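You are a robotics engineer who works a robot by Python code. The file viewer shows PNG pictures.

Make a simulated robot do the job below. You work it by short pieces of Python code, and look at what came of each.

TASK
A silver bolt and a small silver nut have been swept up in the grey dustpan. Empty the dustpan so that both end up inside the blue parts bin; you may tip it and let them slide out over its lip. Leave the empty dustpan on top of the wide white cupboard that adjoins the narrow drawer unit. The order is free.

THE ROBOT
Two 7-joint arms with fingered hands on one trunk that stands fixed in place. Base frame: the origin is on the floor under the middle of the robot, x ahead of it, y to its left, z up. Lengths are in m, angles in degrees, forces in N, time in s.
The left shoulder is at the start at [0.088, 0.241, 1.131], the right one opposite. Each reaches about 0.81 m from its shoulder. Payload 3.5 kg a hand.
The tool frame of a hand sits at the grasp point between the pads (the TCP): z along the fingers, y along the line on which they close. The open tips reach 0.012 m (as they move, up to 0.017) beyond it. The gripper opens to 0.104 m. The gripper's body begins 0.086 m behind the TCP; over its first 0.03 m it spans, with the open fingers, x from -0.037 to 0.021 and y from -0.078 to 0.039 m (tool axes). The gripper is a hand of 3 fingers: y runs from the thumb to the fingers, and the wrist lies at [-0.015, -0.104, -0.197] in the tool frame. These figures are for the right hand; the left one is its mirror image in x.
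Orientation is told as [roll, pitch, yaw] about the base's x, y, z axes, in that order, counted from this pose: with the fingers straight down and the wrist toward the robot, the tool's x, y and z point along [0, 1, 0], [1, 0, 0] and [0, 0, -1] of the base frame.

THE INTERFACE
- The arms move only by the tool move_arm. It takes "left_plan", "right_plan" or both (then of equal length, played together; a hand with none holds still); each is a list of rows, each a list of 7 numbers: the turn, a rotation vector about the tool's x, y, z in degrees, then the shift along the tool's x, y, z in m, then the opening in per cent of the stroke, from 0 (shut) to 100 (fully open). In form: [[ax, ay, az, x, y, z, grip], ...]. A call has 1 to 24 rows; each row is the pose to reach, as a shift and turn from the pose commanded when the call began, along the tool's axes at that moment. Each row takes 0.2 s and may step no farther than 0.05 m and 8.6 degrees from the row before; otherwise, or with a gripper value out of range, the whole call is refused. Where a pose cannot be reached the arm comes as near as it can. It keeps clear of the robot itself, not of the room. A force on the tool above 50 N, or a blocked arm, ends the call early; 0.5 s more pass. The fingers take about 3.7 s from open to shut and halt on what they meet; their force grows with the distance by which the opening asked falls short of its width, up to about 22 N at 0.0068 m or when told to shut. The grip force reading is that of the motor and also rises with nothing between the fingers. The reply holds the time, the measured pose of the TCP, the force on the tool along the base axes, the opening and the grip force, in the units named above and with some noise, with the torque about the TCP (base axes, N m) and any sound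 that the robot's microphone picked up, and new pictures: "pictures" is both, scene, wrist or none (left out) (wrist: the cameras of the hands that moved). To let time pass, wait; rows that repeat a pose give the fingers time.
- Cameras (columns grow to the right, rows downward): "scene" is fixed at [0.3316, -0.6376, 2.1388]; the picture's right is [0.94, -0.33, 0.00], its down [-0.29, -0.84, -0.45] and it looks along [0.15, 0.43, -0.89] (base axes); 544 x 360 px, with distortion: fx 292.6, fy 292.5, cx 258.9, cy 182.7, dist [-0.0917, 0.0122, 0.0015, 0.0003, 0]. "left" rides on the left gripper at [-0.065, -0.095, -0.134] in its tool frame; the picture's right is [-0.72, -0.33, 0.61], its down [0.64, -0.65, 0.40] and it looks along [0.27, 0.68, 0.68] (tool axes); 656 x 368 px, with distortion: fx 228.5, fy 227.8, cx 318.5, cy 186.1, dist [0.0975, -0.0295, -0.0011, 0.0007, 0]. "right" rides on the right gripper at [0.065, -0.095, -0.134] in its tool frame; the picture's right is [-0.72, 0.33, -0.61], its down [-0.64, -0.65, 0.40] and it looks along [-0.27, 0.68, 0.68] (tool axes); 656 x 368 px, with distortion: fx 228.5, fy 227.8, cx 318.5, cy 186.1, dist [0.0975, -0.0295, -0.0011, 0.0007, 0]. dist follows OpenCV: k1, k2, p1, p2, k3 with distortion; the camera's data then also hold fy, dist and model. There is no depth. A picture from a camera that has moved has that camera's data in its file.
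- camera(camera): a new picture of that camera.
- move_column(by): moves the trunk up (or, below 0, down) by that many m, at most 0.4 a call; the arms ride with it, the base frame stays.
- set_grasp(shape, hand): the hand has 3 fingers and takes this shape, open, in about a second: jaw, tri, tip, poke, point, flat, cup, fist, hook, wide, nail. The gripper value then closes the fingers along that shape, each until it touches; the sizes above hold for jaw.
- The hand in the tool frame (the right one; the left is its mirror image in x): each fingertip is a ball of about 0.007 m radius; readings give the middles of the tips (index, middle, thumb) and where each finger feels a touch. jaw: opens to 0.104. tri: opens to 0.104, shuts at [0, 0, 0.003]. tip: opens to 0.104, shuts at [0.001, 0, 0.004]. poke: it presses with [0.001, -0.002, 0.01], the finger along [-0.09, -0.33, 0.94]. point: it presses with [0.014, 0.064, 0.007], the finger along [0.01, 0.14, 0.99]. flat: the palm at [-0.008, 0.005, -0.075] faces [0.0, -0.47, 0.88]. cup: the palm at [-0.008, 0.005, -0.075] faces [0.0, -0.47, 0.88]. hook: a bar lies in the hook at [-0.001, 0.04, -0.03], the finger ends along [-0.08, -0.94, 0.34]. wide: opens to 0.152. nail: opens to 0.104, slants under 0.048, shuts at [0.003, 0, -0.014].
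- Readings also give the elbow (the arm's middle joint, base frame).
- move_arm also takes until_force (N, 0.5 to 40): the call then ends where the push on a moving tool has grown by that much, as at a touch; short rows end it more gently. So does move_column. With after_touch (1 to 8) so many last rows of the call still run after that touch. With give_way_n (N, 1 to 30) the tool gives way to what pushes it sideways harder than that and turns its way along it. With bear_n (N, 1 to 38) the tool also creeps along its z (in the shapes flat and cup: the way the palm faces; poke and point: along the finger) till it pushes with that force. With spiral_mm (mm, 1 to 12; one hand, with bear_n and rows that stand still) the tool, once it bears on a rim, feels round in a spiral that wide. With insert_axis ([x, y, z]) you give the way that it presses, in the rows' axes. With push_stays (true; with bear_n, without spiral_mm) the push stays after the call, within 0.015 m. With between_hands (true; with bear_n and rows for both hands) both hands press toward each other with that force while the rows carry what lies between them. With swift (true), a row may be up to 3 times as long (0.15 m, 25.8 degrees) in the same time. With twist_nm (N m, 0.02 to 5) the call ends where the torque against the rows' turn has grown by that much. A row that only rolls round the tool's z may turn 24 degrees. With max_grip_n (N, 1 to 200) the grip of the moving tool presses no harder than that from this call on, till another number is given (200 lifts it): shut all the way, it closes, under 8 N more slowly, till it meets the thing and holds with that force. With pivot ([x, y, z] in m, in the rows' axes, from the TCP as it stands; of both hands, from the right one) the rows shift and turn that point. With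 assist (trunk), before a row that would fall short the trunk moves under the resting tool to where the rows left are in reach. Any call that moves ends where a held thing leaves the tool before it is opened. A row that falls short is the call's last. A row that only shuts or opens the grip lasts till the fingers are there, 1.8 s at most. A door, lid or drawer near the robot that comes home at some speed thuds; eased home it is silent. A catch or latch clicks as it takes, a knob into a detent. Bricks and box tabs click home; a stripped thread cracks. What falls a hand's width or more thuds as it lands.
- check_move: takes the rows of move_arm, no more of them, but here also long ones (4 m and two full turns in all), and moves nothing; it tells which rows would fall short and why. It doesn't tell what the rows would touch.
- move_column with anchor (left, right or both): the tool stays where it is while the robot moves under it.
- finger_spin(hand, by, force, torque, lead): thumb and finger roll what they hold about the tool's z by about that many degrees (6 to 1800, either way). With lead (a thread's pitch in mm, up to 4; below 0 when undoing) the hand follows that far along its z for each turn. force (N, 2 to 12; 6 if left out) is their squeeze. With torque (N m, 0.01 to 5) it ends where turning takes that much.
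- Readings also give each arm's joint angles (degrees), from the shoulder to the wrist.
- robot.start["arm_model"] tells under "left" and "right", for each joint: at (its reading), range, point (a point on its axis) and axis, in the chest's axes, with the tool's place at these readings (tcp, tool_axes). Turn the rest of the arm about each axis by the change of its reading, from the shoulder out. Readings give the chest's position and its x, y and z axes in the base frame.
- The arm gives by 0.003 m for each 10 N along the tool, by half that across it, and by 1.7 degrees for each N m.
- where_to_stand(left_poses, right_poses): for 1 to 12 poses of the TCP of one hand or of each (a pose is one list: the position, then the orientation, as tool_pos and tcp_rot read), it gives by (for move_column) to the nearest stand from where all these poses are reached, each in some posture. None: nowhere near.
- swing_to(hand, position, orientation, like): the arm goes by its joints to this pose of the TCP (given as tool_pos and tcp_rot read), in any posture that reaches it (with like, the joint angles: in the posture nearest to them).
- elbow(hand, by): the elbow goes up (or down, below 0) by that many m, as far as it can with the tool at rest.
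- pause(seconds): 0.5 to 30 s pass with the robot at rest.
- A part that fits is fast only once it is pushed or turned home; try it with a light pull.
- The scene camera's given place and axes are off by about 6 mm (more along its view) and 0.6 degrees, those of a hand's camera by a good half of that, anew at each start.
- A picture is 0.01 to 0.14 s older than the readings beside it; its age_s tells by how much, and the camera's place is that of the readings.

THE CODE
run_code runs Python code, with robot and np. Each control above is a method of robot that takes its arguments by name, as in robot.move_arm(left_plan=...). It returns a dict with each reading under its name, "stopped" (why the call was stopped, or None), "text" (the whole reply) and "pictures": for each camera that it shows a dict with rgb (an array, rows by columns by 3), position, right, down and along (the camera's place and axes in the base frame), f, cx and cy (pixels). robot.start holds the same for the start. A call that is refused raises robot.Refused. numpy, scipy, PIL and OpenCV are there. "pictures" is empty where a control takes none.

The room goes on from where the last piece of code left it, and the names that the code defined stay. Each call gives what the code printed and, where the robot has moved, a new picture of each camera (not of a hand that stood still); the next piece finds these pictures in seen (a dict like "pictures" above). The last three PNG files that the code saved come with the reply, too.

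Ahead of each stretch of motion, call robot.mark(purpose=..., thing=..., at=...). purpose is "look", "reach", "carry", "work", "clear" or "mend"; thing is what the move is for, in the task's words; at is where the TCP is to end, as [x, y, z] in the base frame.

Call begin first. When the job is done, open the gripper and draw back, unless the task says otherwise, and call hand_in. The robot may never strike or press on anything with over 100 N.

Request:
begin()

```text
The code runs in /workdir/runs/start0.
time: 0.0
left_tool_pos: [0.4721, 0.0175, 1.2879]
left_tcp_rot: [0.0, 0.0, 0.0]
left_force: [-0.4, 0.1, 0.1]
left_torque: [0.01, 0.01, -0.02]
left_gripper_width: 0.1035
left_grip_force: 0.0
left_shape: jaw
left_fingertips: [[-0.0066, 0.0581, 0.0029], [0.0118, 0.0589, 0.0036], [0.0005, -0.0594, 0.0018]]
left_joint angles: [135.5, 6.8, -62.8, 74.7, 79.7, -115.2, 65.1]
left_elbow: [0.3314, 0.2506, 1.3142]
right_tool_pos: [0.3238, -0.4146, 1.2018]
right_tcp_rot: [0.0, 0.0, 0.1]
right_force: [0.0, 0.7, 0.6]
right_torque: [0.02, -0.01, -0.01]
right_gripper_width: 0.1038
right_grip_force: 0.0
right_shape: jaw
right_fingertips: [[0.0059, 0.0581, 0.0033], [-0.0106, 0.0588, 0.0037], [0.0, -0.059, 0.0023]]
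right_joint angles: [58.2, 129.2, -10.5, 116.9, 126.1, -75.4, 14.8]
right_elbow: [-0.0275, -0.481, 1.2792]
trunk travel left (down, up): [-0.229, 0.525]
chest position: [0.0697, 0.0005, 1.1346]
chest axes: [[0.9816, 0.0, -0.1911], [0.0, 1.0, 0.0], [0.1911, 0.0, 0.9816]]
at 0 s; pictures: scene, right, left
```

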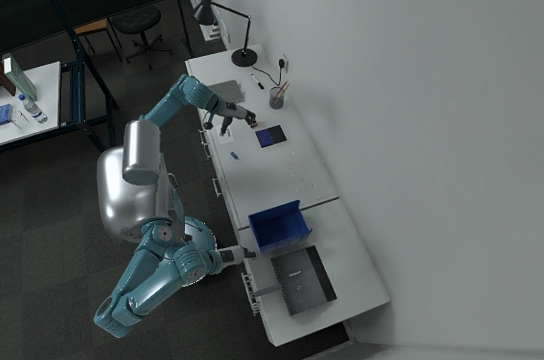

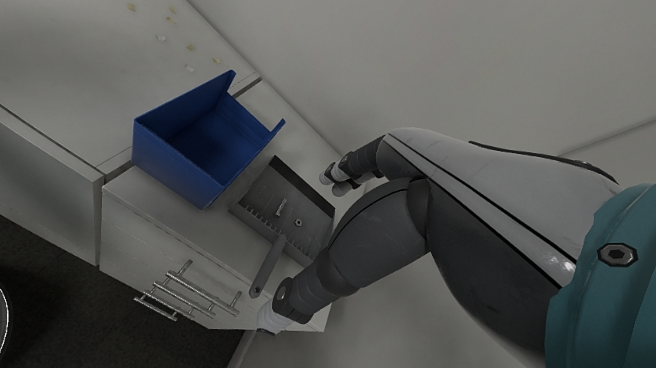

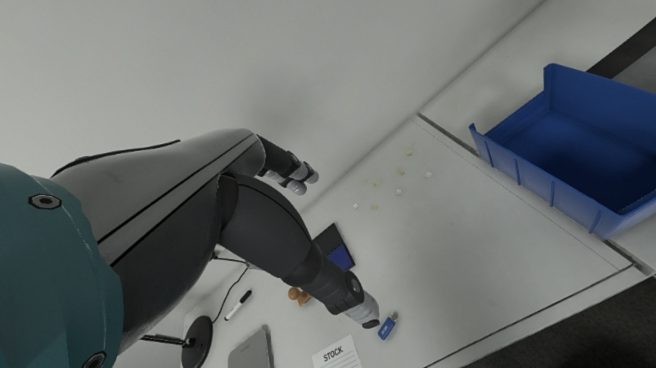

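```python
from PIL import Image
import cv2, json
S=robot.start
print(S.keys())
for k,p in S['pictures'].items():
    print(k,{a:(np.round(b,4).tolist() if not isinstance(b,str) else b) for a,b in p.items() if a!='rgb'})
print(S['arm_model'])
def crop(p,box,sc,name):
    im=Image.fromarray(p['rgb']).crop(box)
    im=im.resize((im.width*sc,im.height*sc),Image.BICUBIC)
    a=np.asarray(im).astype(float)/255
    a=a**0.7
    Image.fromarray((a*255).astype(np.uint8)).save(name)
P0=S['pictures']
crop(P0['scene'],(220,180,400,360),6,'a.png')
crop(P0['right'],(110,50,360,340),4,'b.png')
crop(P0['scene'],(170,20,370,240),5,'c.png')
```

```text
dict_keys(['stopped', 'text', 'time', 'left_tool_pos', 'left_tcp_rot', 'left_force', 'left_torque', 'left_gripper_width', 'left_grip_force', 'left_shape', 'left_fingertips', 'left_joint angles', 'left_elbow', 'right_tool_pos', 'right_tcp_rot', 'right_force', 'right_torque', 'right_gripper_width', 'right_grip_force', 'right_shape', 'right_fingertips', 'right_joint angles', 'right_elbow', 'trunk travel left (down, up)', 'chest position', 'chest axes', 'pictures', 'arm_model'])
scene {'position': [0.3316, -0.6376, 2.1388], 'right': [0.9444, -0.3289, 0.0], 'down': [-0.2932, -0.842, -0.4529], 'along': [0.149, 0.4277, -0.8916], 'f': 292.6, 'cx': 258.9, 'cy': 182.7, 'fy': 292.5, 'dist': [-0.0917, 0.0122, 0.0015, 0.0003, 0.0], 'model': 'radial', 'age_s': 0.017}
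right {'position': [0.228, -0.3498, 1.3368], 'right': [0.3272, -0.7185, 0.6139], 'down': [-0.6523, -0.6417, -0.4034], 'along': [0.6837, -0.2684, -0.6786], 'f': 228.5, 'cx': 318.5, 'cy': 186.1, 'fy': 227.8, 'dist': [0.0975, -0.0295, -0.0011, 0.0007, 0.0], 'model': 'radial', 'age_s': 0.018}
left {'position': [0.3783, -0.0476, 1.4202], 'right': [-0.3253, -0.719, -0.6141], 'down': [-0.653, 0.6405, -0.4042], 'along': [0.684, 0.2696, -0.6779], 'f': 228.5, 'cx': 318.5, 'cy': 186.1, 'fy': 227.8, 'dist': [0.0975, -0.0295, -0.0011, 0.0007, 0.0], 'model': 'radial', 'age_s': 0.042}
{'left': {'at': [135.5, 6.79, -62.78, 74.73, 79.74, -115.17, 65.06], 'range': [[-66.0, 170.0], [-23.0, 147.0], [-147.0, 147.0], [2.0, 144.0], [-164.0, 164.0], [-115.0, 115.0], [-172.0, 172.0]], 'point': [[0.02, 0.1735, 0.0], [0.02, 0.2405, 0.0], [0.083, 0.2512, 0.0641], [0.2226, 0.2508, 0.225], [0.2385, 0.1877, 0.2922], [0.227, 0.0323, 0.3998], [0.2679, 0.0323, 0.363]], 'axis': [[0.0, -1.0, 0.0], [-0.7133, 0.0, 0.7009], [-0.696, -0.1182, -0.7083], [0.6722, -0.4543, -0.5847], [0.0604, 0.8207, -0.5682], [-0.6064, -0.422, -0.6739], [-0.7433, -0.0003, 0.669]], 'slides': [False, False, False, False, False, False, False], 'tcp': [0.3672, 0.0172, 0.2261], 'tool_axes': [[-0.0004, 1.0, 0.0], [0.9816, 0.0004, 0.191], [0.191, 0.0001, -0.9816]]}, 'right': {'at': [58.16, 129.19, -10.54, 116.91, 126.08, -75.44, 14.83], 'range': [[-66.0, 170.0], [-23.0, 147.0], [-147.0, 147.0], [2.0, 144.0], [-164.0, 164.0], [-115.0, 115.0], [-172.0, 172.0]], 'point': [[0.02, -0.1735, 0.0], [0.02, -0.2405, 0.0], [-0.0286, -0.3107, 0.0302], [-0.1235, -0.4776, 0.1224], [-0.0566, -0.4769, 0.1878], [0.0973, -0.43, 0.2876], [0.1382, -0.43, 0.2508]], 'axis': [[0.0, -1.0, 0.0], [-0.5275, 0.0, -0.8496], [-0.5368, -0.7751, 0.3333], [-0.5509, 0.6212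, 0.5574], [0.8128, 0.2478, 0.5272], [0.1714, -0.9667, 0.1901], [0.7432, 0.0002, -0.669]], 'slides': [False, False, False, False, False, False, False], 'tcp': [0.2375, -0.4149, 0.1139], 'tool_axes': [[-0.0001, 1.0, 0.0001], [0.9816, 0.0001, 0.1909], [0.1909, 0.0001, -0.9816]]}}
at 0 s; pictures: a.png, b.png, c.png
```

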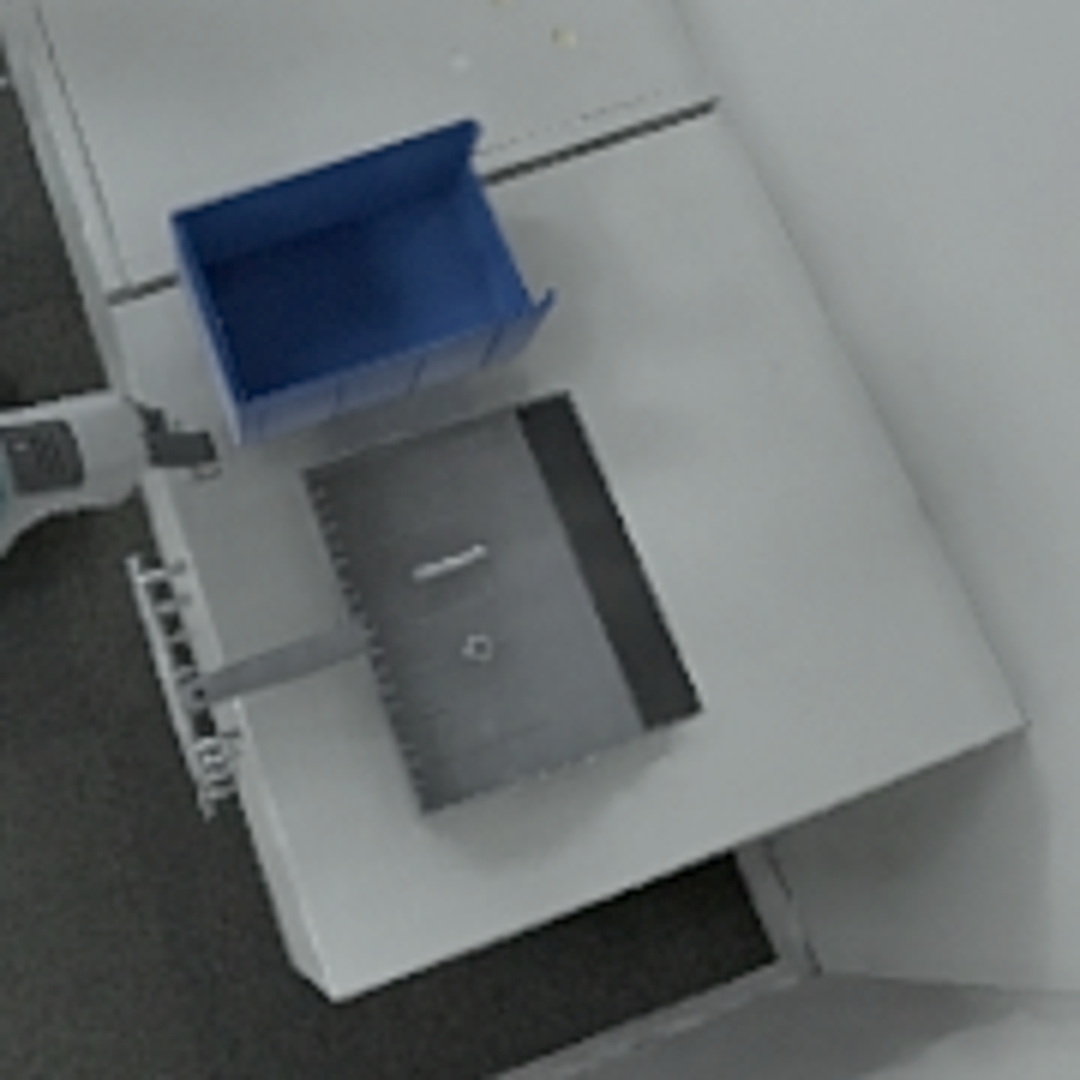

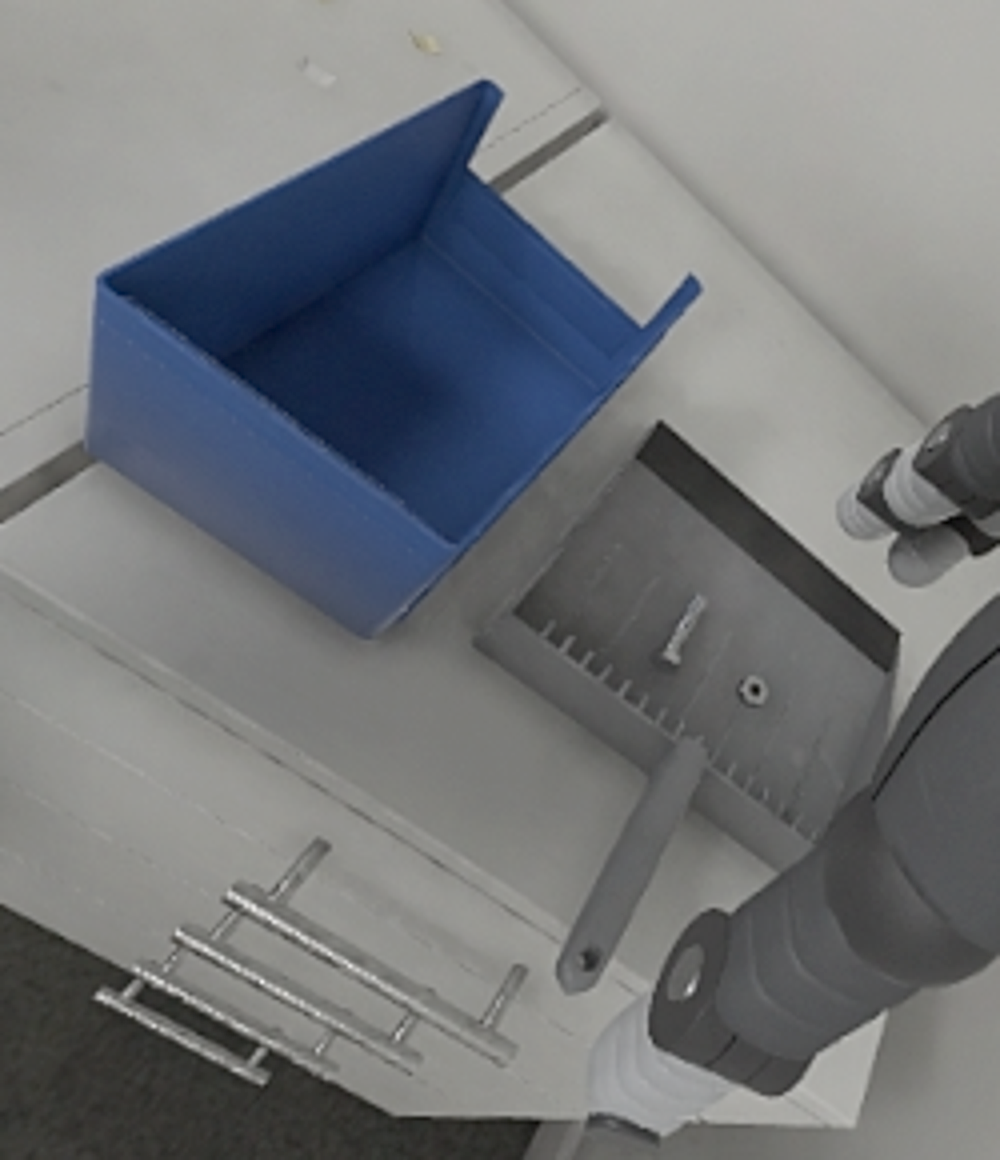

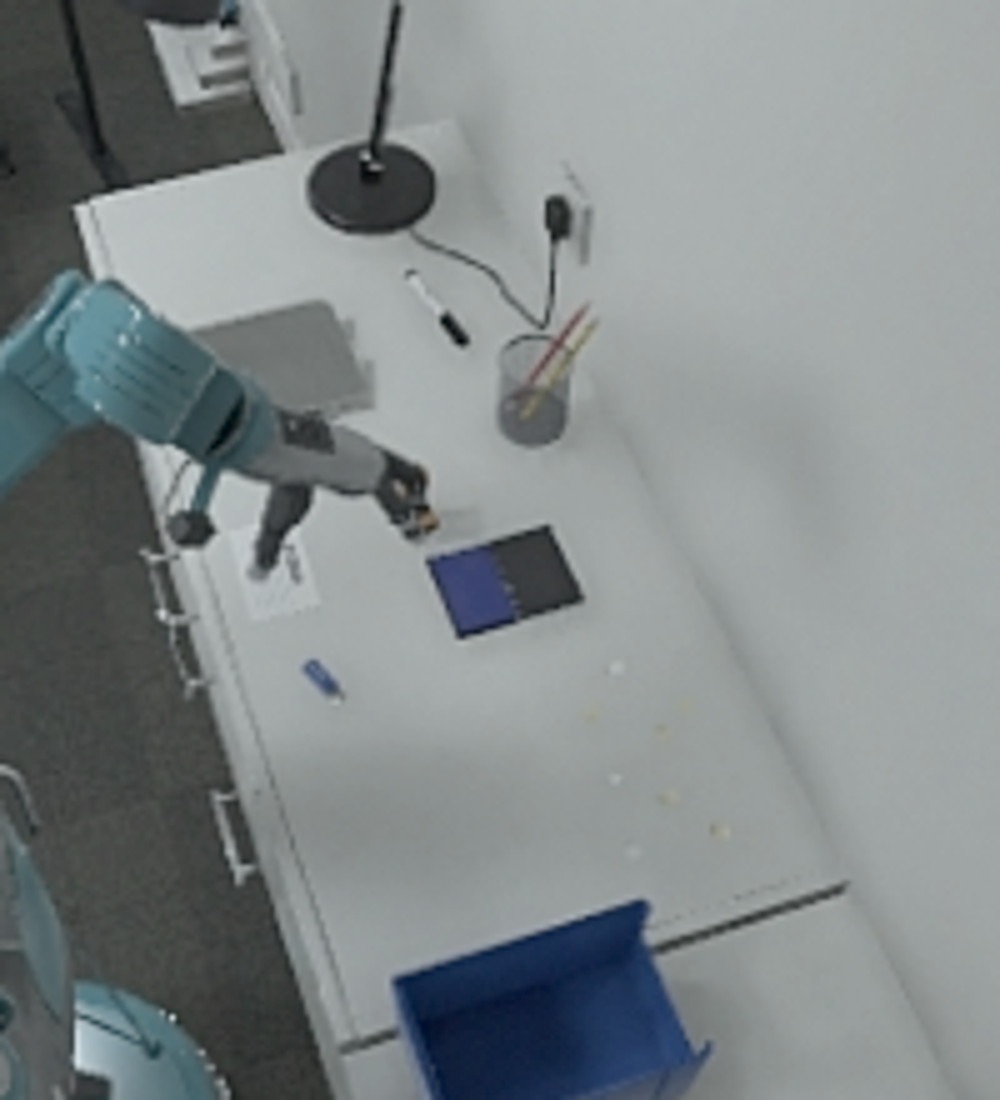

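```python
def K(p): return np.array([[p['f'],0,p['cx']],[0,p['fy'],p['cy']],[0,0,1.]])
def Rc(p): return np.array([p['right'],p['down'],p['along']]).T
def ray(p,uv):
    n=cv2.undistortPointsIter(np.array([[uv]],float),K(p),np.array(p['dist']),None,None,(3,100,1e-9))[0,0]
    d=Rc(p)@np.array([n[0],n[1],1]); return np.array(p['position']),d/np.linalg.norm(d)
def proj(p,X):
    X=np.atleast_2d(X); c=(X-np.array(p['position']))@Rc(p)
    return cv2.projectPoints(c,np.zeros(3),np.zeros(3),K(p),np.array(p['dist']))[0][:,0]
def tri(*obs):
    A=np.zeros((3,3));b=np.zeros(3);rs=[ray(*o) for o in obs]
    for o,d in rs:
        M=np.eye(3)-np.outer(d,d);A+=M;b+=M@o
    X=np.linalg.solve(A,b)
    return X.round(4),[round(float(np.linalg.norm(np.cross(X-o,d))),4) for o,d in rs]
def onz(p,uv,z):
    o,d=ray(p,uv);return (o+d*(z-o[2])/d[2]).round(4)
def uc(box,sc): return lambda u,v:(box[0]+(u+.5)/sc-.5,box[1]+(v+.5)/sc-.5)
a=uc((220,180),6);b=uc((110,50),4);c=uc((170,20),5)
pts={'lipL':((568,392),(661,421)),'lipR':((703,712),(901,633)),'backLtop':((303,470),(474,641)),'nut':((478,648),(753,690)),'bolt':((450,562),(686,628)),
'hroot':((362,635),(692,745)),'hend':((198,690),(572,988)),
'binNL':((171,216),(101,277)),'binFL':((474,119),(487,80)),'binFR':((552,290),(694,274)),'binNR':((236,410),(455,550)),'binNRbot':((243,446),(372,638)),
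'gapfar':((718,102),(604,115)),'unitNR':((335,1000),(856,1126)),'crumb':((563,37),(425,43)),'crumb2':((460,62),(318,72))}
for k,(u,v) in pts.items(): print(k,*tri((P0['scene'],a(*u)),(P0['right'],b(*v))))
crop(P0['left'],(400,20,656,300),4,'a.png')
crop(P0['right'],(215,145,345,310),7,'b.png')
crop(P0['left'],(280,110,500,368),4,'c.png')
```

```text
lipL [ 0.6802 -0.388   0.8592] [0.0107, 0.0107]
lipR [ 0.6822 -0.6302  0.854 ] [0.0105, 0.0105]
backLtop [ 0.4741 -0.3811  0.8481] [0.0044, 0.0044]
nut [ 0.549  -0.538   0.8618] [0.0097, 0.0097]
bolt [ 0.5508 -0.477   0.8674] [0.0092, 0.0092]
hroot [ 0.472  -0.5069  0.8962] [0.009, 0.009]
hend [ 0.3494 -0.5095  0.8876] [0.0005, 0.0005]
binNL [ 0.4285 -0.21    0.9991] [0.0098, 0.0098]
binFL [ 0.6575 -0.2077  0.9917] [0.0106, 0.0106]
binFR [ 0.6625 -0.3431  0.9885] [0.0103, 0.0103]
binNR [ 0.4328 -0.3492  0.9789] [0.0094, 0.0094]
binNRbot [ 0.4402 -0.3459  0.8498] [0.009, 0.009]
gapfar [ 0.8864 -0.2113  0.8636] [0.0115, 0.0115]
unitNR [ 0.3774 -0.7195  0.8431] [0.0066, 0.0066]
crumb [ 0.7857 -0.1214  0.8759] [0.0118, 0.0118]
crumb2 [ 0.6976 -0.1138  0.8764] [0.0128, 0.0128]
at 0 s; pictures: a.png, b.png, c.png
```

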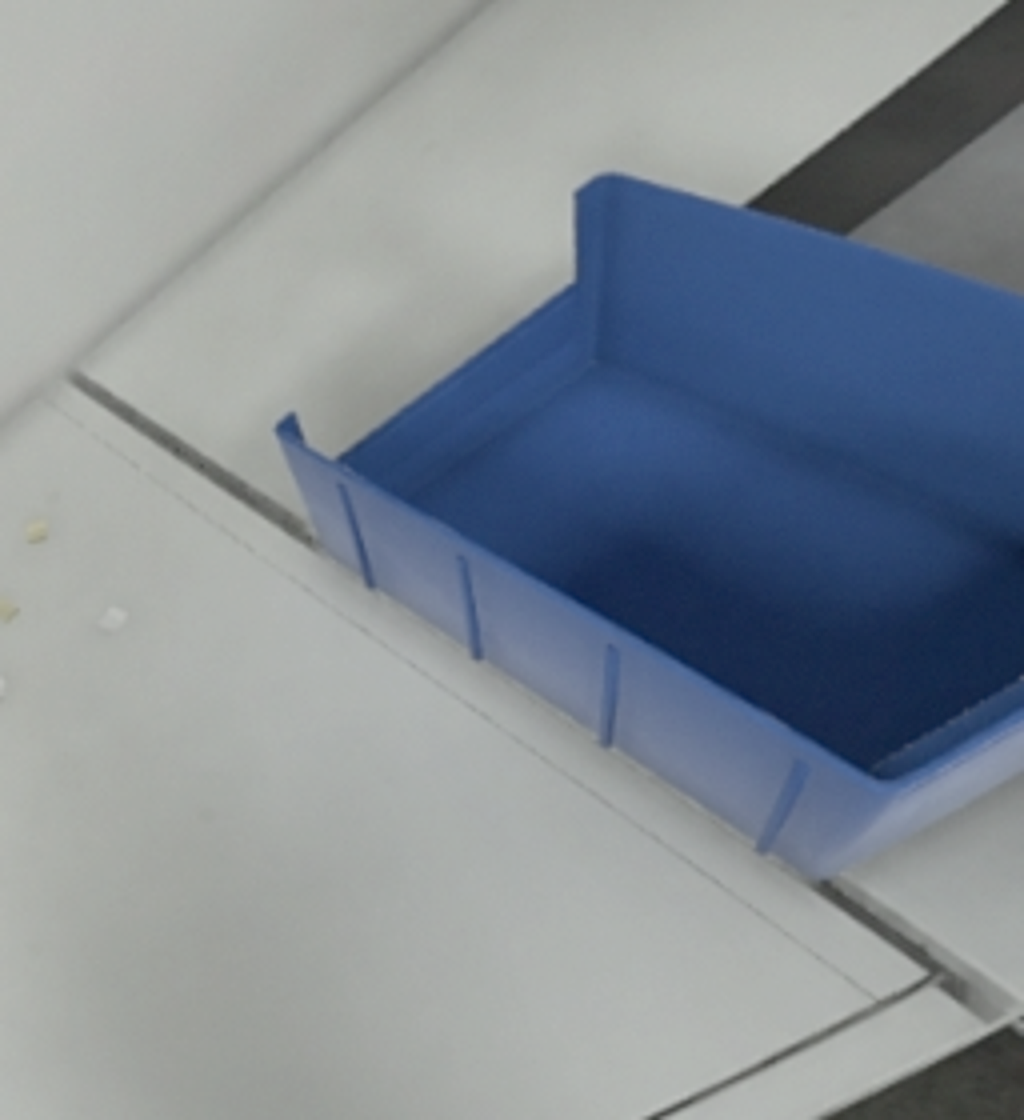

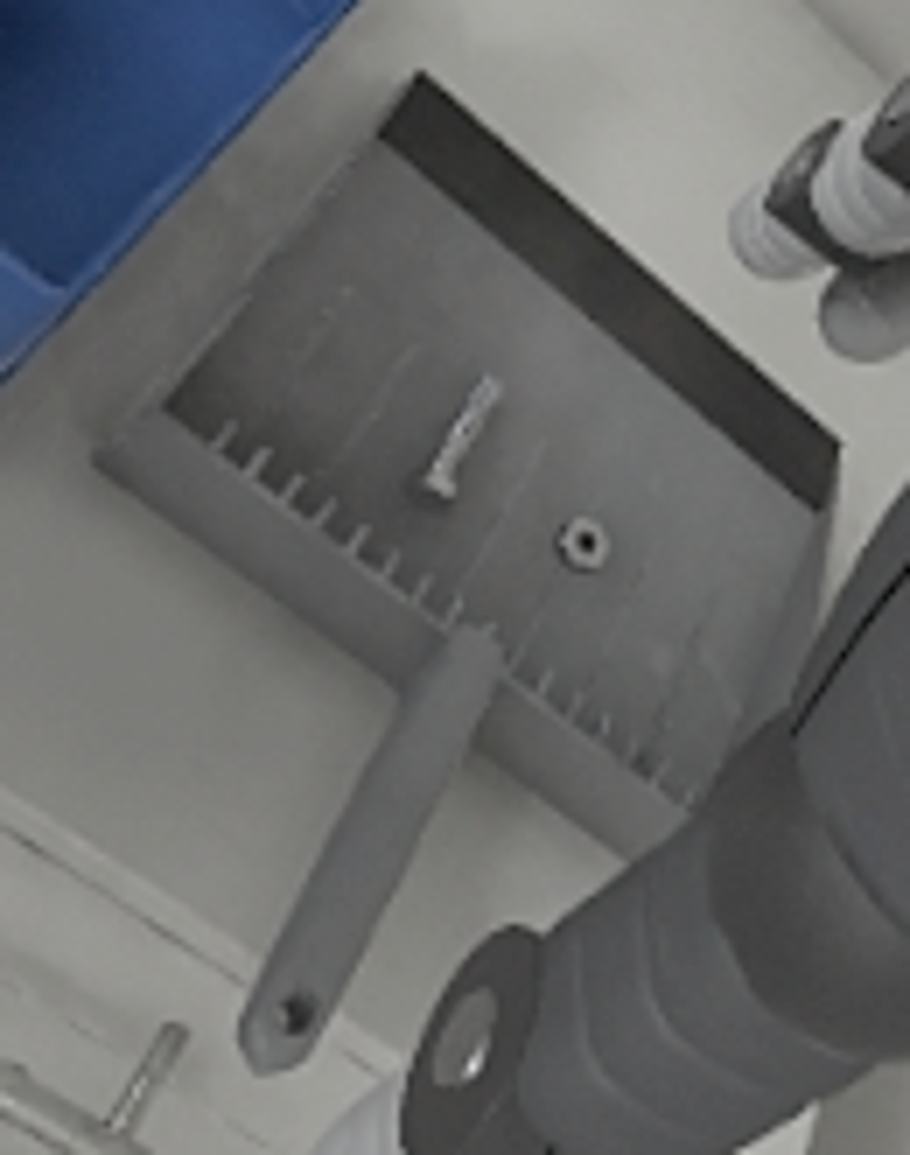

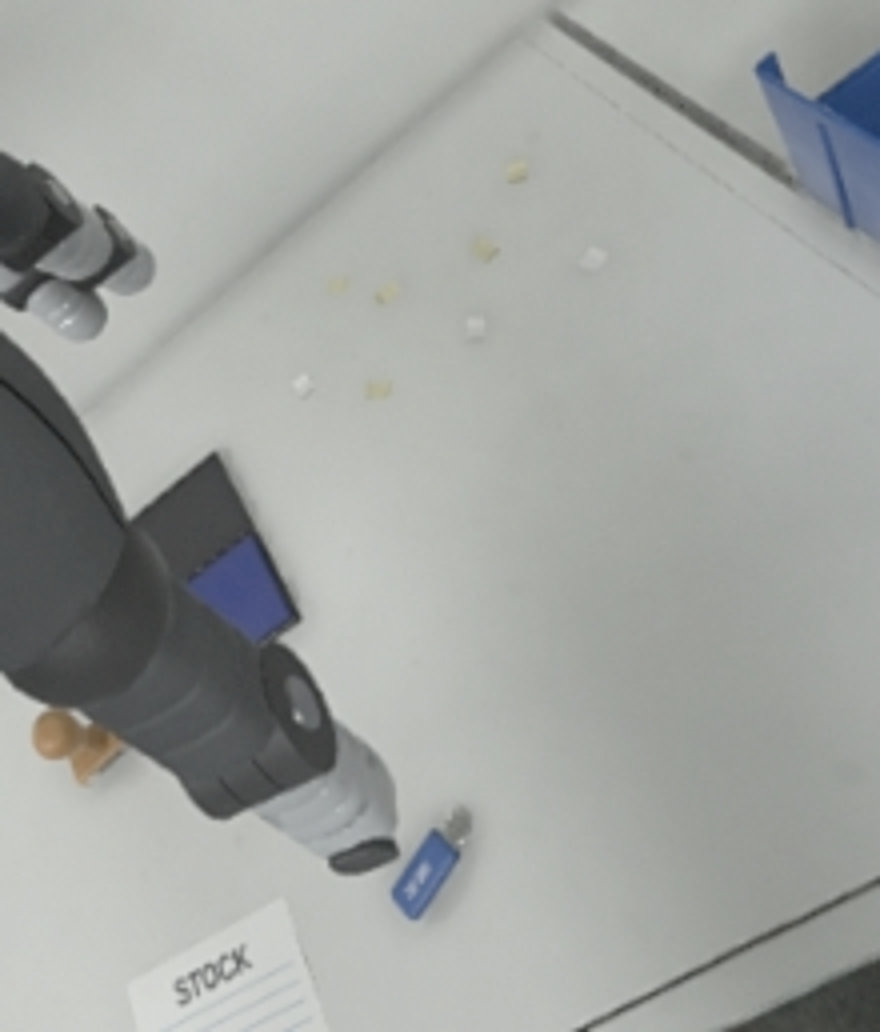

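```python
from scipy.spatial.transform import Rotation as Rot, Slerp
from scipy.optimize import least_squares
la=uc((400,20),4);lc=uc((280,110),4);rb=uc((215,145),7)
obs={k:[('scene',P0['scene'],a(*u)),('right',P0['right'],b(*v))] for k,(u,v) in pts.items() if k not in('backLtop','hend','hroot')}
def add(k,cam,p,uv): obs.setdefault(k,[]).append((cam,p,uv))
L=P0['left']
add('gapfar','left',L,la(72,374));add('crumb','left',L,lc(516,171));add('crumb2','left',L,lc(593,258))
add('binNL','left',L,la(886,786));add('binFL','left',L,la(279,428));add('binFR','left',L,la(608,174))
add('usb','left',L,lc(425,873));add('usb','scene',P0['scene'],c(321,677))
add('padFR','left',L,lc(217,453));add('padFR','scene',P0['scene'],c(584,599))
add('padNR','left',L,lc(300,620));add('padNR','scene',P0['scene'],c(459,638))
add('cr3','left',L,lc(302,385));add('cr3','scene',P0['scene'],c(617,667))
add('cr4','left',L,lc(475,326));add('cr4','scene',P0['scene'],c(615,778))
add('cr5','left',L,lc(378,389));add('cr5','scene',P0['scene'],c(591,714))
add('paper','left',L,lc(285,899));add('paper','scene',P0['scene'],c(319,602))
add('gapnear','left',L,la(938,975));add('gapnear','scene',P0['scene'],a(130,288))
add('backLtop','right',P0['right'],rb(160,407));add('backLtop','scene',P0['scene'],a(303,470))
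add('hole','right',P0['right'],rb(295,1015));add('hole','scene',P0['scene'],a(200,692))
def corr(cam,p,x):
    i={'scene':0,'right':1,'left':2}[cam]*6
    R=Rc(p)@Rot.from_rotvec(x[i:i+3]).as_matrix()
    q=dict(p);q['right'],q['down'],q['along']=R.T;q['position']=np.array(p['position'])+Rc(p)@x[i+3:i+6];return q
def BA():
    ks=list(obs);X0=np.array([tri(*[(p,uv) for _,p,uv in obs[k]])[0] for k in ks])
    sig=np.array([.0105]*3+[.006,.006,.01]+([.006]*3+[.0035]*3)*2)*0.8
    def f(x):
        r=list(x[:18]/sig)
        for j,k in enumerate(ks):
            for cam,p,uv in obs[k]: r+=list((proj(corr(cam,p,x),x[18+3*j:21+3*j])[0]-uv)/0.6)
        return np.array(r)
    s=least_squares(f,np.r_[np.zeros(18),X0.ravel()],loss='soft_l1')
    print((s.x[:18]/sig).round(1))
    for j,k in enumerate(ks): print(k,*tri(*[(corr(cam,p,s.x),uv) for cam,p,uv in obs[k]]))
    return s.x[:18]
cx=BA()
```

```text
[ 1.1 -0.2 -0.7 -0.1 -0.6  0.5 -0.5  0.6 -0.1  0.5  0.4  1.  -0.2 -0.
  0.8 -0.4  0.4 -0.5]
lipL [ 0.6787 -0.3828  0.8674] [0.0002, 0.0002]
lipR [ 0.678  -0.6208  0.8668] [0.0005, 0.0005]
nut [ 0.5457 -0.53    0.8773] [0.0005, 0.0005]
bolt [ 0.5478 -0.4705  0.8818] [0.0003, 0.0003]
binNL [ 0.4351 -0.2006  0.9891] [0.0016, 0.0007, 0.001]
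binFL [ 0.6622 -0.2009  0.9895] [0.0005, 0.0005, 0.0005]
binFR [ 0.66   -0.3392  0.995 ] [0.002, 0.001, 0.002]
binNR [ 0.4324 -0.3455  0.9889] [0.0004, 0.0004]
binNRbot [ 0.4388 -0.3426  0.8671] [0.0005, 0.0005]
gapfar [ 0.8887 -0.2054  0.8655] [0.0009, 0.0006, 0.0003]
unitNR [ 0.3773 -0.7052  0.8642] [0.0001, 0.0001]
crumb [ 0.7933 -0.1121  0.8712] [0.0013, 0.0005, 0.0013]
crumb2 [ 0.705  -0.1042  0.8701] [0.0019, 0.0014, 0.0005]
usb [0.4763 0.1805 0.8733] [0.0001, 0.0001]
padFR [0.7655 0.1816 0.8759] [0.0015, 0.0015]
padNR [0.6267 0.1834 0.8678] [0.0004, 0.0004]
cr3 [0.7709 0.0985 0.8655] [0.0, 0.0]
cr4 [ 0.7191 -0.0238  0.8675] [0.0002, 0.0002]
cr5 [0.7234 0.0519 0.8712] [0.0011, 0.0011]
paper [0.4962 0.253  0.8973] [0.0018, 0.0018]
gapnear [ 0.3976 -0.2004  0.8659] [0.0003, 0.0003]
backLtop [ 0.469  -0.3825  0.9122] [0.0005, 0.0005]
hole [ 0.354  -0.5007  0.9227] [0.0005, 0.0005]
at 0 s; pictures: none, as the robot has not moved
```

```python
def avg(cam,n=6):
    ps=[robot.camera(camera=cam)['pictures'][cam] for _ in range(n)]
    q=dict(ps[-1]);q['rgb']=np.mean([p['rgb'] for p in ps],0).round().astype(np.uint8)
    for k in('position','right','down','along'): q[k]=np.mean([p[k] for p in ps],0)
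    return q
R0=avg('right');S0=avg('scene',4)
print(R0['position'],P0['right']['position'])
B=np.array([[0,1,0],[1,0,0],[0,0,-1.]]).T
def Rt(rpy): return Rot.from_euler('xyz',rpy,degrees=True).as_matrix()@B
def rpy(R): return Rot.from_matrix(R@B.T).as_euler('xyz',degrees=True)
def show(p,box,sc,name,pts=None,lines=None,g=0.7,stretch=False):
    im=Image.fromarray(p['rgb']).crop(box);im=im.resize((im.width*sc,im.height*sc),Image.LANCZOS)
    A=np.asarray(im).astype(float)/255
    if stretch:
        lo,hi=np.percentile(A,[1,99]);A=np.clip((A-lo)/(hi-lo),0,1)
    A=np.ascontiguousarray((A**g*255).astype(np.uint8))
    f=lambda X:((proj(p,np.array(X,float))-box[:2]+.5)*sc-.5).round().astype(int)
    if pts is not None:
        for u in f(pts): cv2.circle(A,tuple(int(t) for t in u),3,(255,0,0),-1)
    for l in lines or []: cv2.polylines(A,[f(l).astype(np.int32)],False,(0,255,0),1)
    Image.fromarray(A).save(name)
T=np.array(S['right_tool_pos']);R=Rt(S['right_tcp_rot'])
tp=[T+R@(np.array(t)+[0,0,-d]) for t in S['right_fingertips'] for d in(0,.01,.02,.03)]
show(R0,(230,120,450,350),5,'a.png',tp)
show(R0,(235,215,315,310),12,'b.png',stretch=True,g=1)
show(S0,(190,85,270,150),12,'c.png')
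```

```text
[ 0.228  -0.3498  1.3368] [ 0.228  -0.3498  1.3368]
at 0 s; pictures: a.png, b.png, c.png
```

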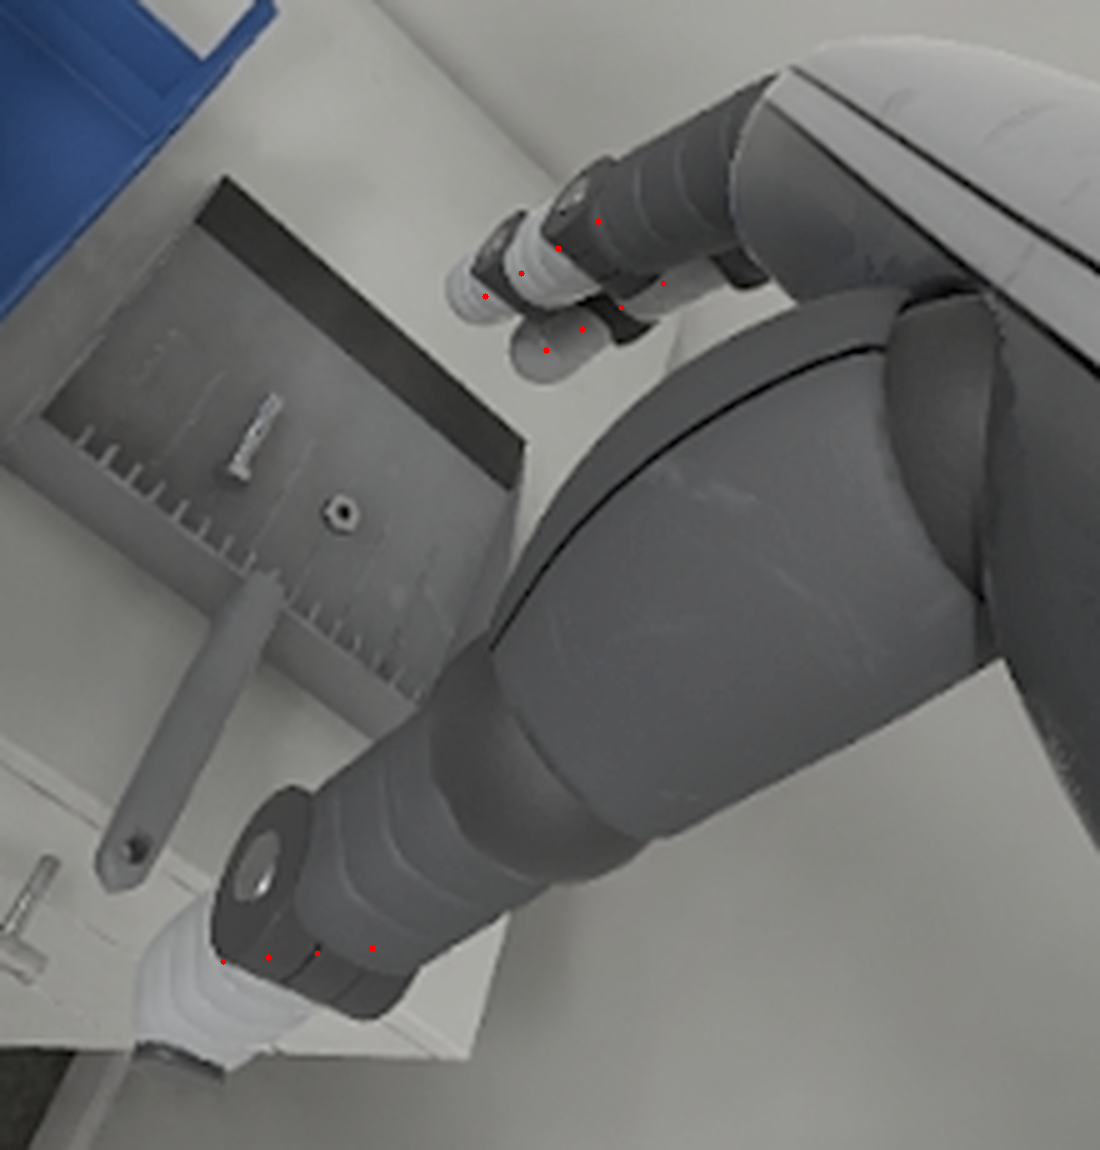

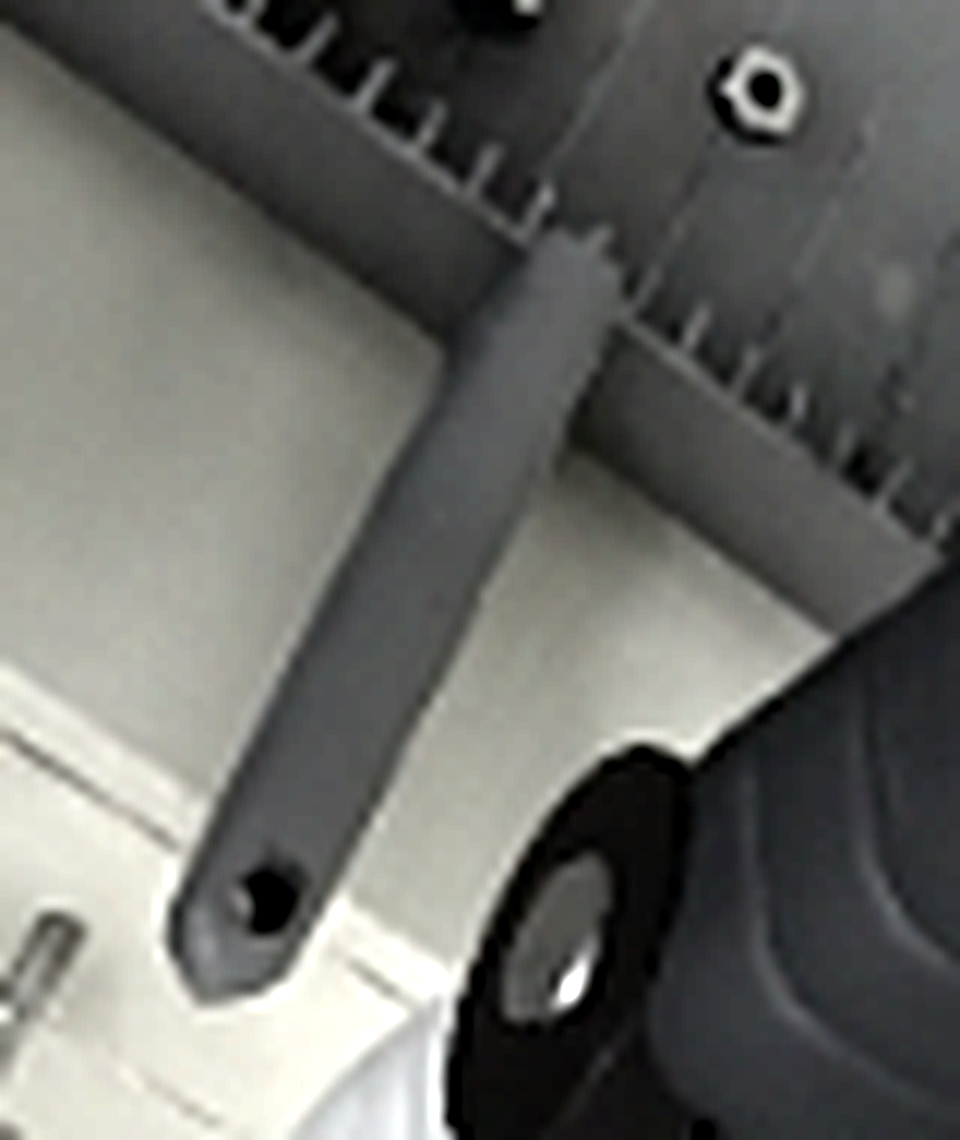

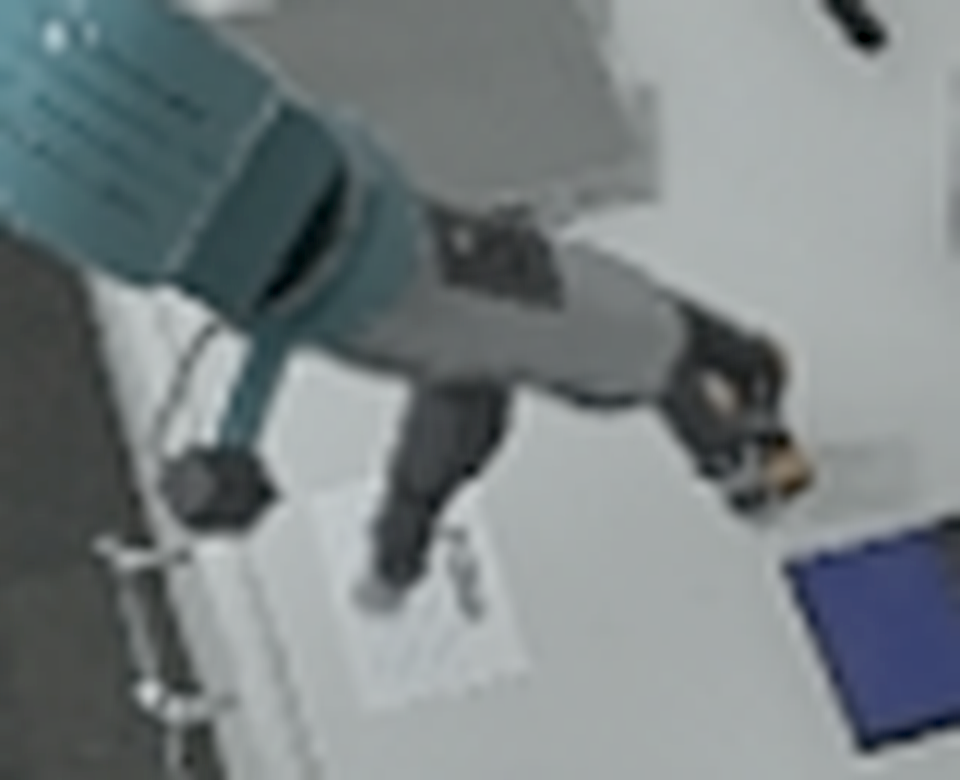

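```python
Lc=corr('left',L,cx);Rc0=corr('right',R0,cx);Sc=corr('scene',S0,cx)
ZT=0.866
ob={k:onz(Lc,lc(*uv),ZT+.003) for k,uv in dict(usb1=(458,808),usb2=(473,822),usb3=(392,895),usb4=(415,919),usb5=(436,829),c1=(516,171),c2=(593,258),c3=(485,249),c4=(475,326),c5=(378,389),c6=(387,293),c7=(302,385),pad1=(300,620),pad2=(217,453),edge=(800,1030),edge2=(878,955)).items()}
for k in ob: print(k,ob[k])
print('bin bottom L',onz(Lc,la(820,877),ZT),onz(Lc,la(370,588),ZT))
hb=uc((235,215),12)
for k,uv,z in [('rootL',(540,235),.915),('rootR',(620,275),.915),('tail',(215,975),.918),('midL',(290,665),.912),('midR',(430,690),.912),('hole',(272,898),.925)]: print(k,onz(Rc0,hb(*uv),z))
def clear(O,psi):
    u=np.array([np.cos(psi),np.sin(psi)]);v=np.array([-u[1],u[0]]);d=[]
    for k,p in ob.items():
        if k.startswith('edge'): continue
        q=p[:2]-O;s=np.array([abs(q@u-.105)-.105,abs(q@v)-.12])
        d.append(np.linalg.norm(np.maximum(s,0))+min(s.max(),0)-(0.007 if k[0]=='c' else 0))
    cs=np.array([O+.12*v,O-.12*v,O+.21*u+.12*v,O+.21*u-.12*v])
    d+= [cs[:,0].min()-.372,cs[:,1].min()+.198]
    return min(d)
for ps in (0,15,25,30,35,40,45,50):
    best=max((clear(np.array([x,y]),np.radians(ps)),x,y) for x in np.arange(.42,.52,.004) for y in np.arange(-.14,0,.004))
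    print(ps,np.round(best,3))
def Rg(lean,yaw):
    l=np.radians(lean);z=np.array([np.cos(l),0,-np.sin(l)]);y=np.array([0,-1.,0]);x=np.cross(y,z)
    return Rot.from_euler('z',yaw,degrees=True).as_matrix()@np.array([x,y,z]).T
def rows(T0,R0_,poses):
    return [list(Rot.from_matrix(R0_.T@R_).as_rotvec(degrees=True))+list(R0_.T@(np.array(p)-T0))+[g] for p,R_,g in poses]
for lean in (45,60):
    seq=[([.40,-.5,1.0],Rg(lean,0),60),([.44,-.5,.905],Rg(lean,0),60),([.45,-.52,1.07],Rg(lean,0),60),([.5,-.54,1.07],Rg(lean,45),60),([.54,-.54,1.07],Rg(lean,90),60),([.54,-.46,1.19],Rg(lean+42,90),60),([.5,-.3,1.1],Rg(lean+5,65),60),([.45,-.1,1.07],Rg(lean,40),60),([.45,-.1,.905],Rg(lean,40),60)]
    print(lean,robot.check_move(right_plan=rows(T,R,seq))['text'])
    print(robot.where_to_stand(right_poses=[list(p)+list(rpy(R_)) for p,R_,g in seq])['text'])
```

```text
usb1 [0.4938 0.1484 0.869 ]
usb2 [0.4851 0.1448 0.869 ]
usb3 [0.4765 0.2053 0.869 ]
usb4 [0.4628 0.199  0.869 ]
usb5 [0.491  0.1652 0.869 ]
c1 [ 0.7961 -0.1114  0.869 ]
c2 [ 0.7059 -0.1039  0.869 ]
c3 [ 0.7613 -0.0617  0.869 ]
c4 [ 0.7184 -0.0237  0.869 ]
c5 [0.7258 0.053  0.869 ]
c6 [0.7844 0.0077 0.869 ]
c7 [0.7684 0.0976 0.869 ]
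pad1 [0.6258 0.1825 0.869 ]
pad2 [0.7691 0.1831 0.869 ]
edge [0.3693 0.0641 0.869 ]
edge2 [0.379  0.0206 0.869 ]
bin bottom L [ 0.4382 -0.2046  0.866 ] [ 0.6302 -0.2002  0.866 ]
rootL [ 0.4677 -0.4905  0.915 ]
rootR [ 0.4709 -0.5073  0.915 ]
tail [ 0.3434 -0.5012  0.918 ]
midL [ 0.3858 -0.4901  0.912 ]
midR [ 0.3947 -0.5126  0.912 ]
hole [ 0.3535 -0.5008  0.925 ]
0 [ 0.05   0.436 -0.028]
15 [ 0.032  0.436 -0.028]
25 [ 0.029  0.456 -0.044]
30 [ 0.027  0.46  -0.064]
35 [ 0.021  0.464 -0.076]
40 [ 0.016  0.468 -0.088]
45 [ 0.016  0.492 -0.048]
50 [ 0.018  0.492 -0.068]
45 right hand would fall short: row 1, 2, 8, 9 (row 1: joint 4 at its end (1 is at the shoulder); short by 0.084 m and 36.0 degrees; another posture of the arm reaches the last pose; with assist the robot looks for a place from which the rows are in reach)
right fingertips at the last pose, as now bent (base frame): [[0.492, -0.141, 0.907], [0.484, -0.149, 0.894], [0.414, -0.054, 0.903]]
by: None
60 every row is in reach
right fingertips at the last pose, as now bent (base frame): [[0.493, -0.141, 0.905], [0.482, -0.15, 0.896], [0.413, -0.055, 0.903]]
by: 0.0
at 0 s; pictures: scene
```

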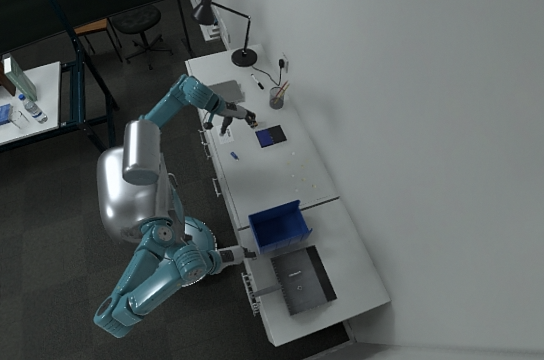

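```python
M=S['arm_model']['right'];q_at=np.array(M['at']);lim=np.array(M['range'])
def fk(q,cp=np.array(S['chest position']),ca=np.array(S['chest axes']).T):
    Rr=np.eye(3);t=np.zeros(3);js=[]
    for i in range(7):
        p=np.array(M['point'][i]);js.append(cp+ca@(Rr@p+t))
        Ri=Rot.from_rotvec(np.array(M['axis'][i])*np.radians(q[i]-q_at[i])).as_matrix()
        t=t+Rr@(p-Ri@p);Rr=Rr@Ri
    return cp+ca@(Rr@np.array(M['tcp'])+t),ca@Rr@np.array(M['tool_axes']).T,np.array(js)
print(fk(q_at)[0],rpy(fk(q_at)[1]))
def ik(p,R_,q0,**k):
    def f(q):
        P,Q,_=fk(q,**k);return np.r_[(P-p)*1000,Rot.from_matrix(Q@R_.T).as_rotvec(degrees=True)*3,(q-q0)*.01]
    s=least_squares(f,np.clip(q0,lim[:,0]+.1,lim[:,1]-.1),bounds=lim.T);return s.x,np.linalg.norm(s.fun[:6])
def mkseq(lean,py=50,pp=(.475,-.088)):
    return [([.42,-.48,1.08],Rg(lean+10,30),60),([.43,-.5,.97],Rg(lean,0),60),([.445,-.5,.905],Rg(lean,0),60),([.46,-.53,1.05],Rg(lean,0),60),([.51,-.55,1.07],Rg(lean,45),60),([.54,-.54,1.07],Rg(lean,90),60),([.54,-.46,1.19],Rg(lean+42,90),60),([.51,-.3,1.1],Rg(lean+5,75),60),([*pp,1.05],Rg(lean,py),60),([*pp,.905],Rg(lean,py),60)]
for lean in (42,47,52,60):
    seq=mkseq(lean);q=q_at.copy()
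    print('LEAN',lean,robot.check_move(right_plan=rows(T,R,seq))['text'].split('\n')[0])
    print([robot.where_to_stand(right_poses=[list(p)+list(rpy(R_))])['text'] for p,R_,g in seq])
    if lean in(47,60):
      for p,R_,g in seq:
        q,e=ik(np.array(p),R_,q);J=fk(q)[2];print(q.round(0),round(e,1),'elb',J[3].round(2),'wr',J[5].round(2))
```

```text
[ 0.32459629 -0.4144      1.20101799] [0.00622483 0.01124786 0.00513001]
LEAN 42 right hand would fall short: row 9, 10 (row 9: joint 4 at its end (1 is at the shoulder); short by 0.074 m and 9.0 degrees; another posture of the arm reaches the last pose; with assist the robot looks for a place from which the rows are in reach)
['by: 0.0', 'by: 0.0', 'by: 0.0', 'by: 0.0', 'by: 0.0', 'by: None', 'by: 0.1', 'by: 0.0', 'by: -0.1', 'by: 0.0']
LEAN 47 every row is in reach
['by: 0.0', 'by: 0.0', 'by: 0.0', 'by: 0.0', 'by: 0.0', 'by: None', 'by: 0.2', 'by: 0.0', 'by: 0.0', 'by: 0.0']
[ 65. 121. -43. 131.  76. -56. 101.] 0.0 elb [-0.01 -0.51  1.23] wr [ 0.26 -0.45  1.24]
[ 59. 106. -61. 141.  32. -78. 157.] 0.0 elb [ 0.06 -0.54  1.18] wr [ 0.28 -0.4   1.1 ]
[ 54.  98. -68. 135.  19. -77. 164.] 0.0 elb [ 0.09 -0.54  1.15] wr [ 0.3  -0.4   1.04]
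[ 66. 104. -48. 130.  47. -80. 139.] 0.0 elb [ 0.06 -0.54  1.18] wr [ 0.31 -0.43  1.18]
[ 80. 102. -59.  98.  95. -45.  58.] 0.0 elb [ 0.06 -0.54  1.16] wr [ 0.33 -0.58  1.2 ]
[ 95.  67. -50.  36. 113. -91. -12.] 0.0 elb [ 0.23 -0.51  1.13] wr [ 0.44 -0.69  1.2 ]
[ 115.   62.  -56.   76.   77. -100.   10.] 0.0 elb [ 0.24 -0.5   1.19] wr [ 0.44 -0.48  1.39]
[ 99.  83. -64. 118.  90. -61.  66.] 0.0 elb [ 0.15 -0.54  1.14] wr [ 0.37 -0.4   1.25]
[  97.   38.  -72.  142.   44. -107.  145.] 0.0 elb [ 0.35 -0.4   1.12] wr [ 0.3  -0.13  1.18]
[ 81.  40. -93. 140.  13. -97. 150.] 0.0 elb [ 0.32 -0.41  1.04] wr [ 0.3  -0.13  1.04]
LEAN 52 every row is in reach
['by: 0.0', 'by: 0.0', 'by: 0.0', 'by: 0.0', 'by: 0.0', 'by: None', 'by: 0.1', 'by: 0.0', 'by: 0.0', 'by: 0.0']
LEAN 60 every row is in reach
['by: 0.0', 'by: 0.0', 'by: 0.0', 'by: 0.0', 'by: 0.0', 'by: 0.0', 'by: 0.1', 'by: 0.0', 'by: 0.0', 'by: 0.0']
[ 49. 118. -25. 127.  80. -69.  96.] 0.0 elb [ 0.03 -0.51  1.25] wr [ 0.3  -0.43  1.26]
[ 41. 103. -36. 135.  48. -84. 145.] 0.0 elb [ 0.08 -0.54  1.19] wr [ 0.32 -0.4   1.13]
[ 36.  94. -41. 130.  36. -84. 148.] 0.0 elb [ 0.11 -0.54  1.14] wr [ 0.33 -0.4   1.07]
[ 48.  96. -23. 123.  55. -94. 125.] 0.0 elb [ 0.1  -0.54  1.16] wr [ 0.35 -0.43  1.21]
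[ 57.  99. -32.  97.  86. -58.  60.] 0.0 elb [ 0.09 -0.54  1.17] wr [ 0.36 -0.56  1.23]
[ 85.  67. -32.  51.  94. -91.  -7.] 0.0 elb [ 0.22 -0.51  1.12] wr [ 0.44 -0.65  1.23]
[ 107.   58.  -45.   83.   62. -108.    6.] 0.0 elb [ 0.26 -0.48  1.17] wr [ 0.44 -0.43  1.39]
[ 84.  71. -40. 118.  79. -84.  66.] 0.0 elb [ 0.21 -0.52  1.12] wr [ 0.38 -0.37  1.27]
[ 100.   31.  -70.  134.   55. -115.  137.] 0.0 elb [ 0.36 -0.37  1.14] wr [ 0.32 -0.11  1.21]
[  85.   34.  -89.  135.   29. -105.  143.] 0.0 elb [ 0.34 -0.39  1.06] wr [ 0.32 -0.11  1.07]
at 0 s; pictures: scene
```

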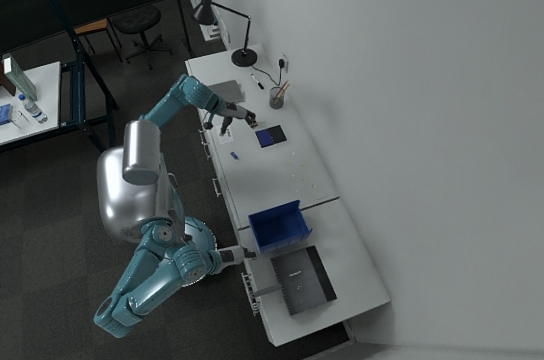

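```python
for uv in [(780,958),(505,1078),(640,1015)]: print(onz(Sc,a(*uv),0))
print(onz(Rc0,(228,366),0),onz(Rc0,(244,332),0))
show(Sc,(230,280,544,360),4,'a.png')
```

```text
[ 0.8845 -0.8807  0.    ]
[ 0.5533 -0.8869  0.    ]
[ 0.7152 -0.8795  0.    ]
[ 0.3056 -0.8851  0.    ] [ 0.4407 -0.8801  0.    ]
at 0 s; pictures: a.png
```

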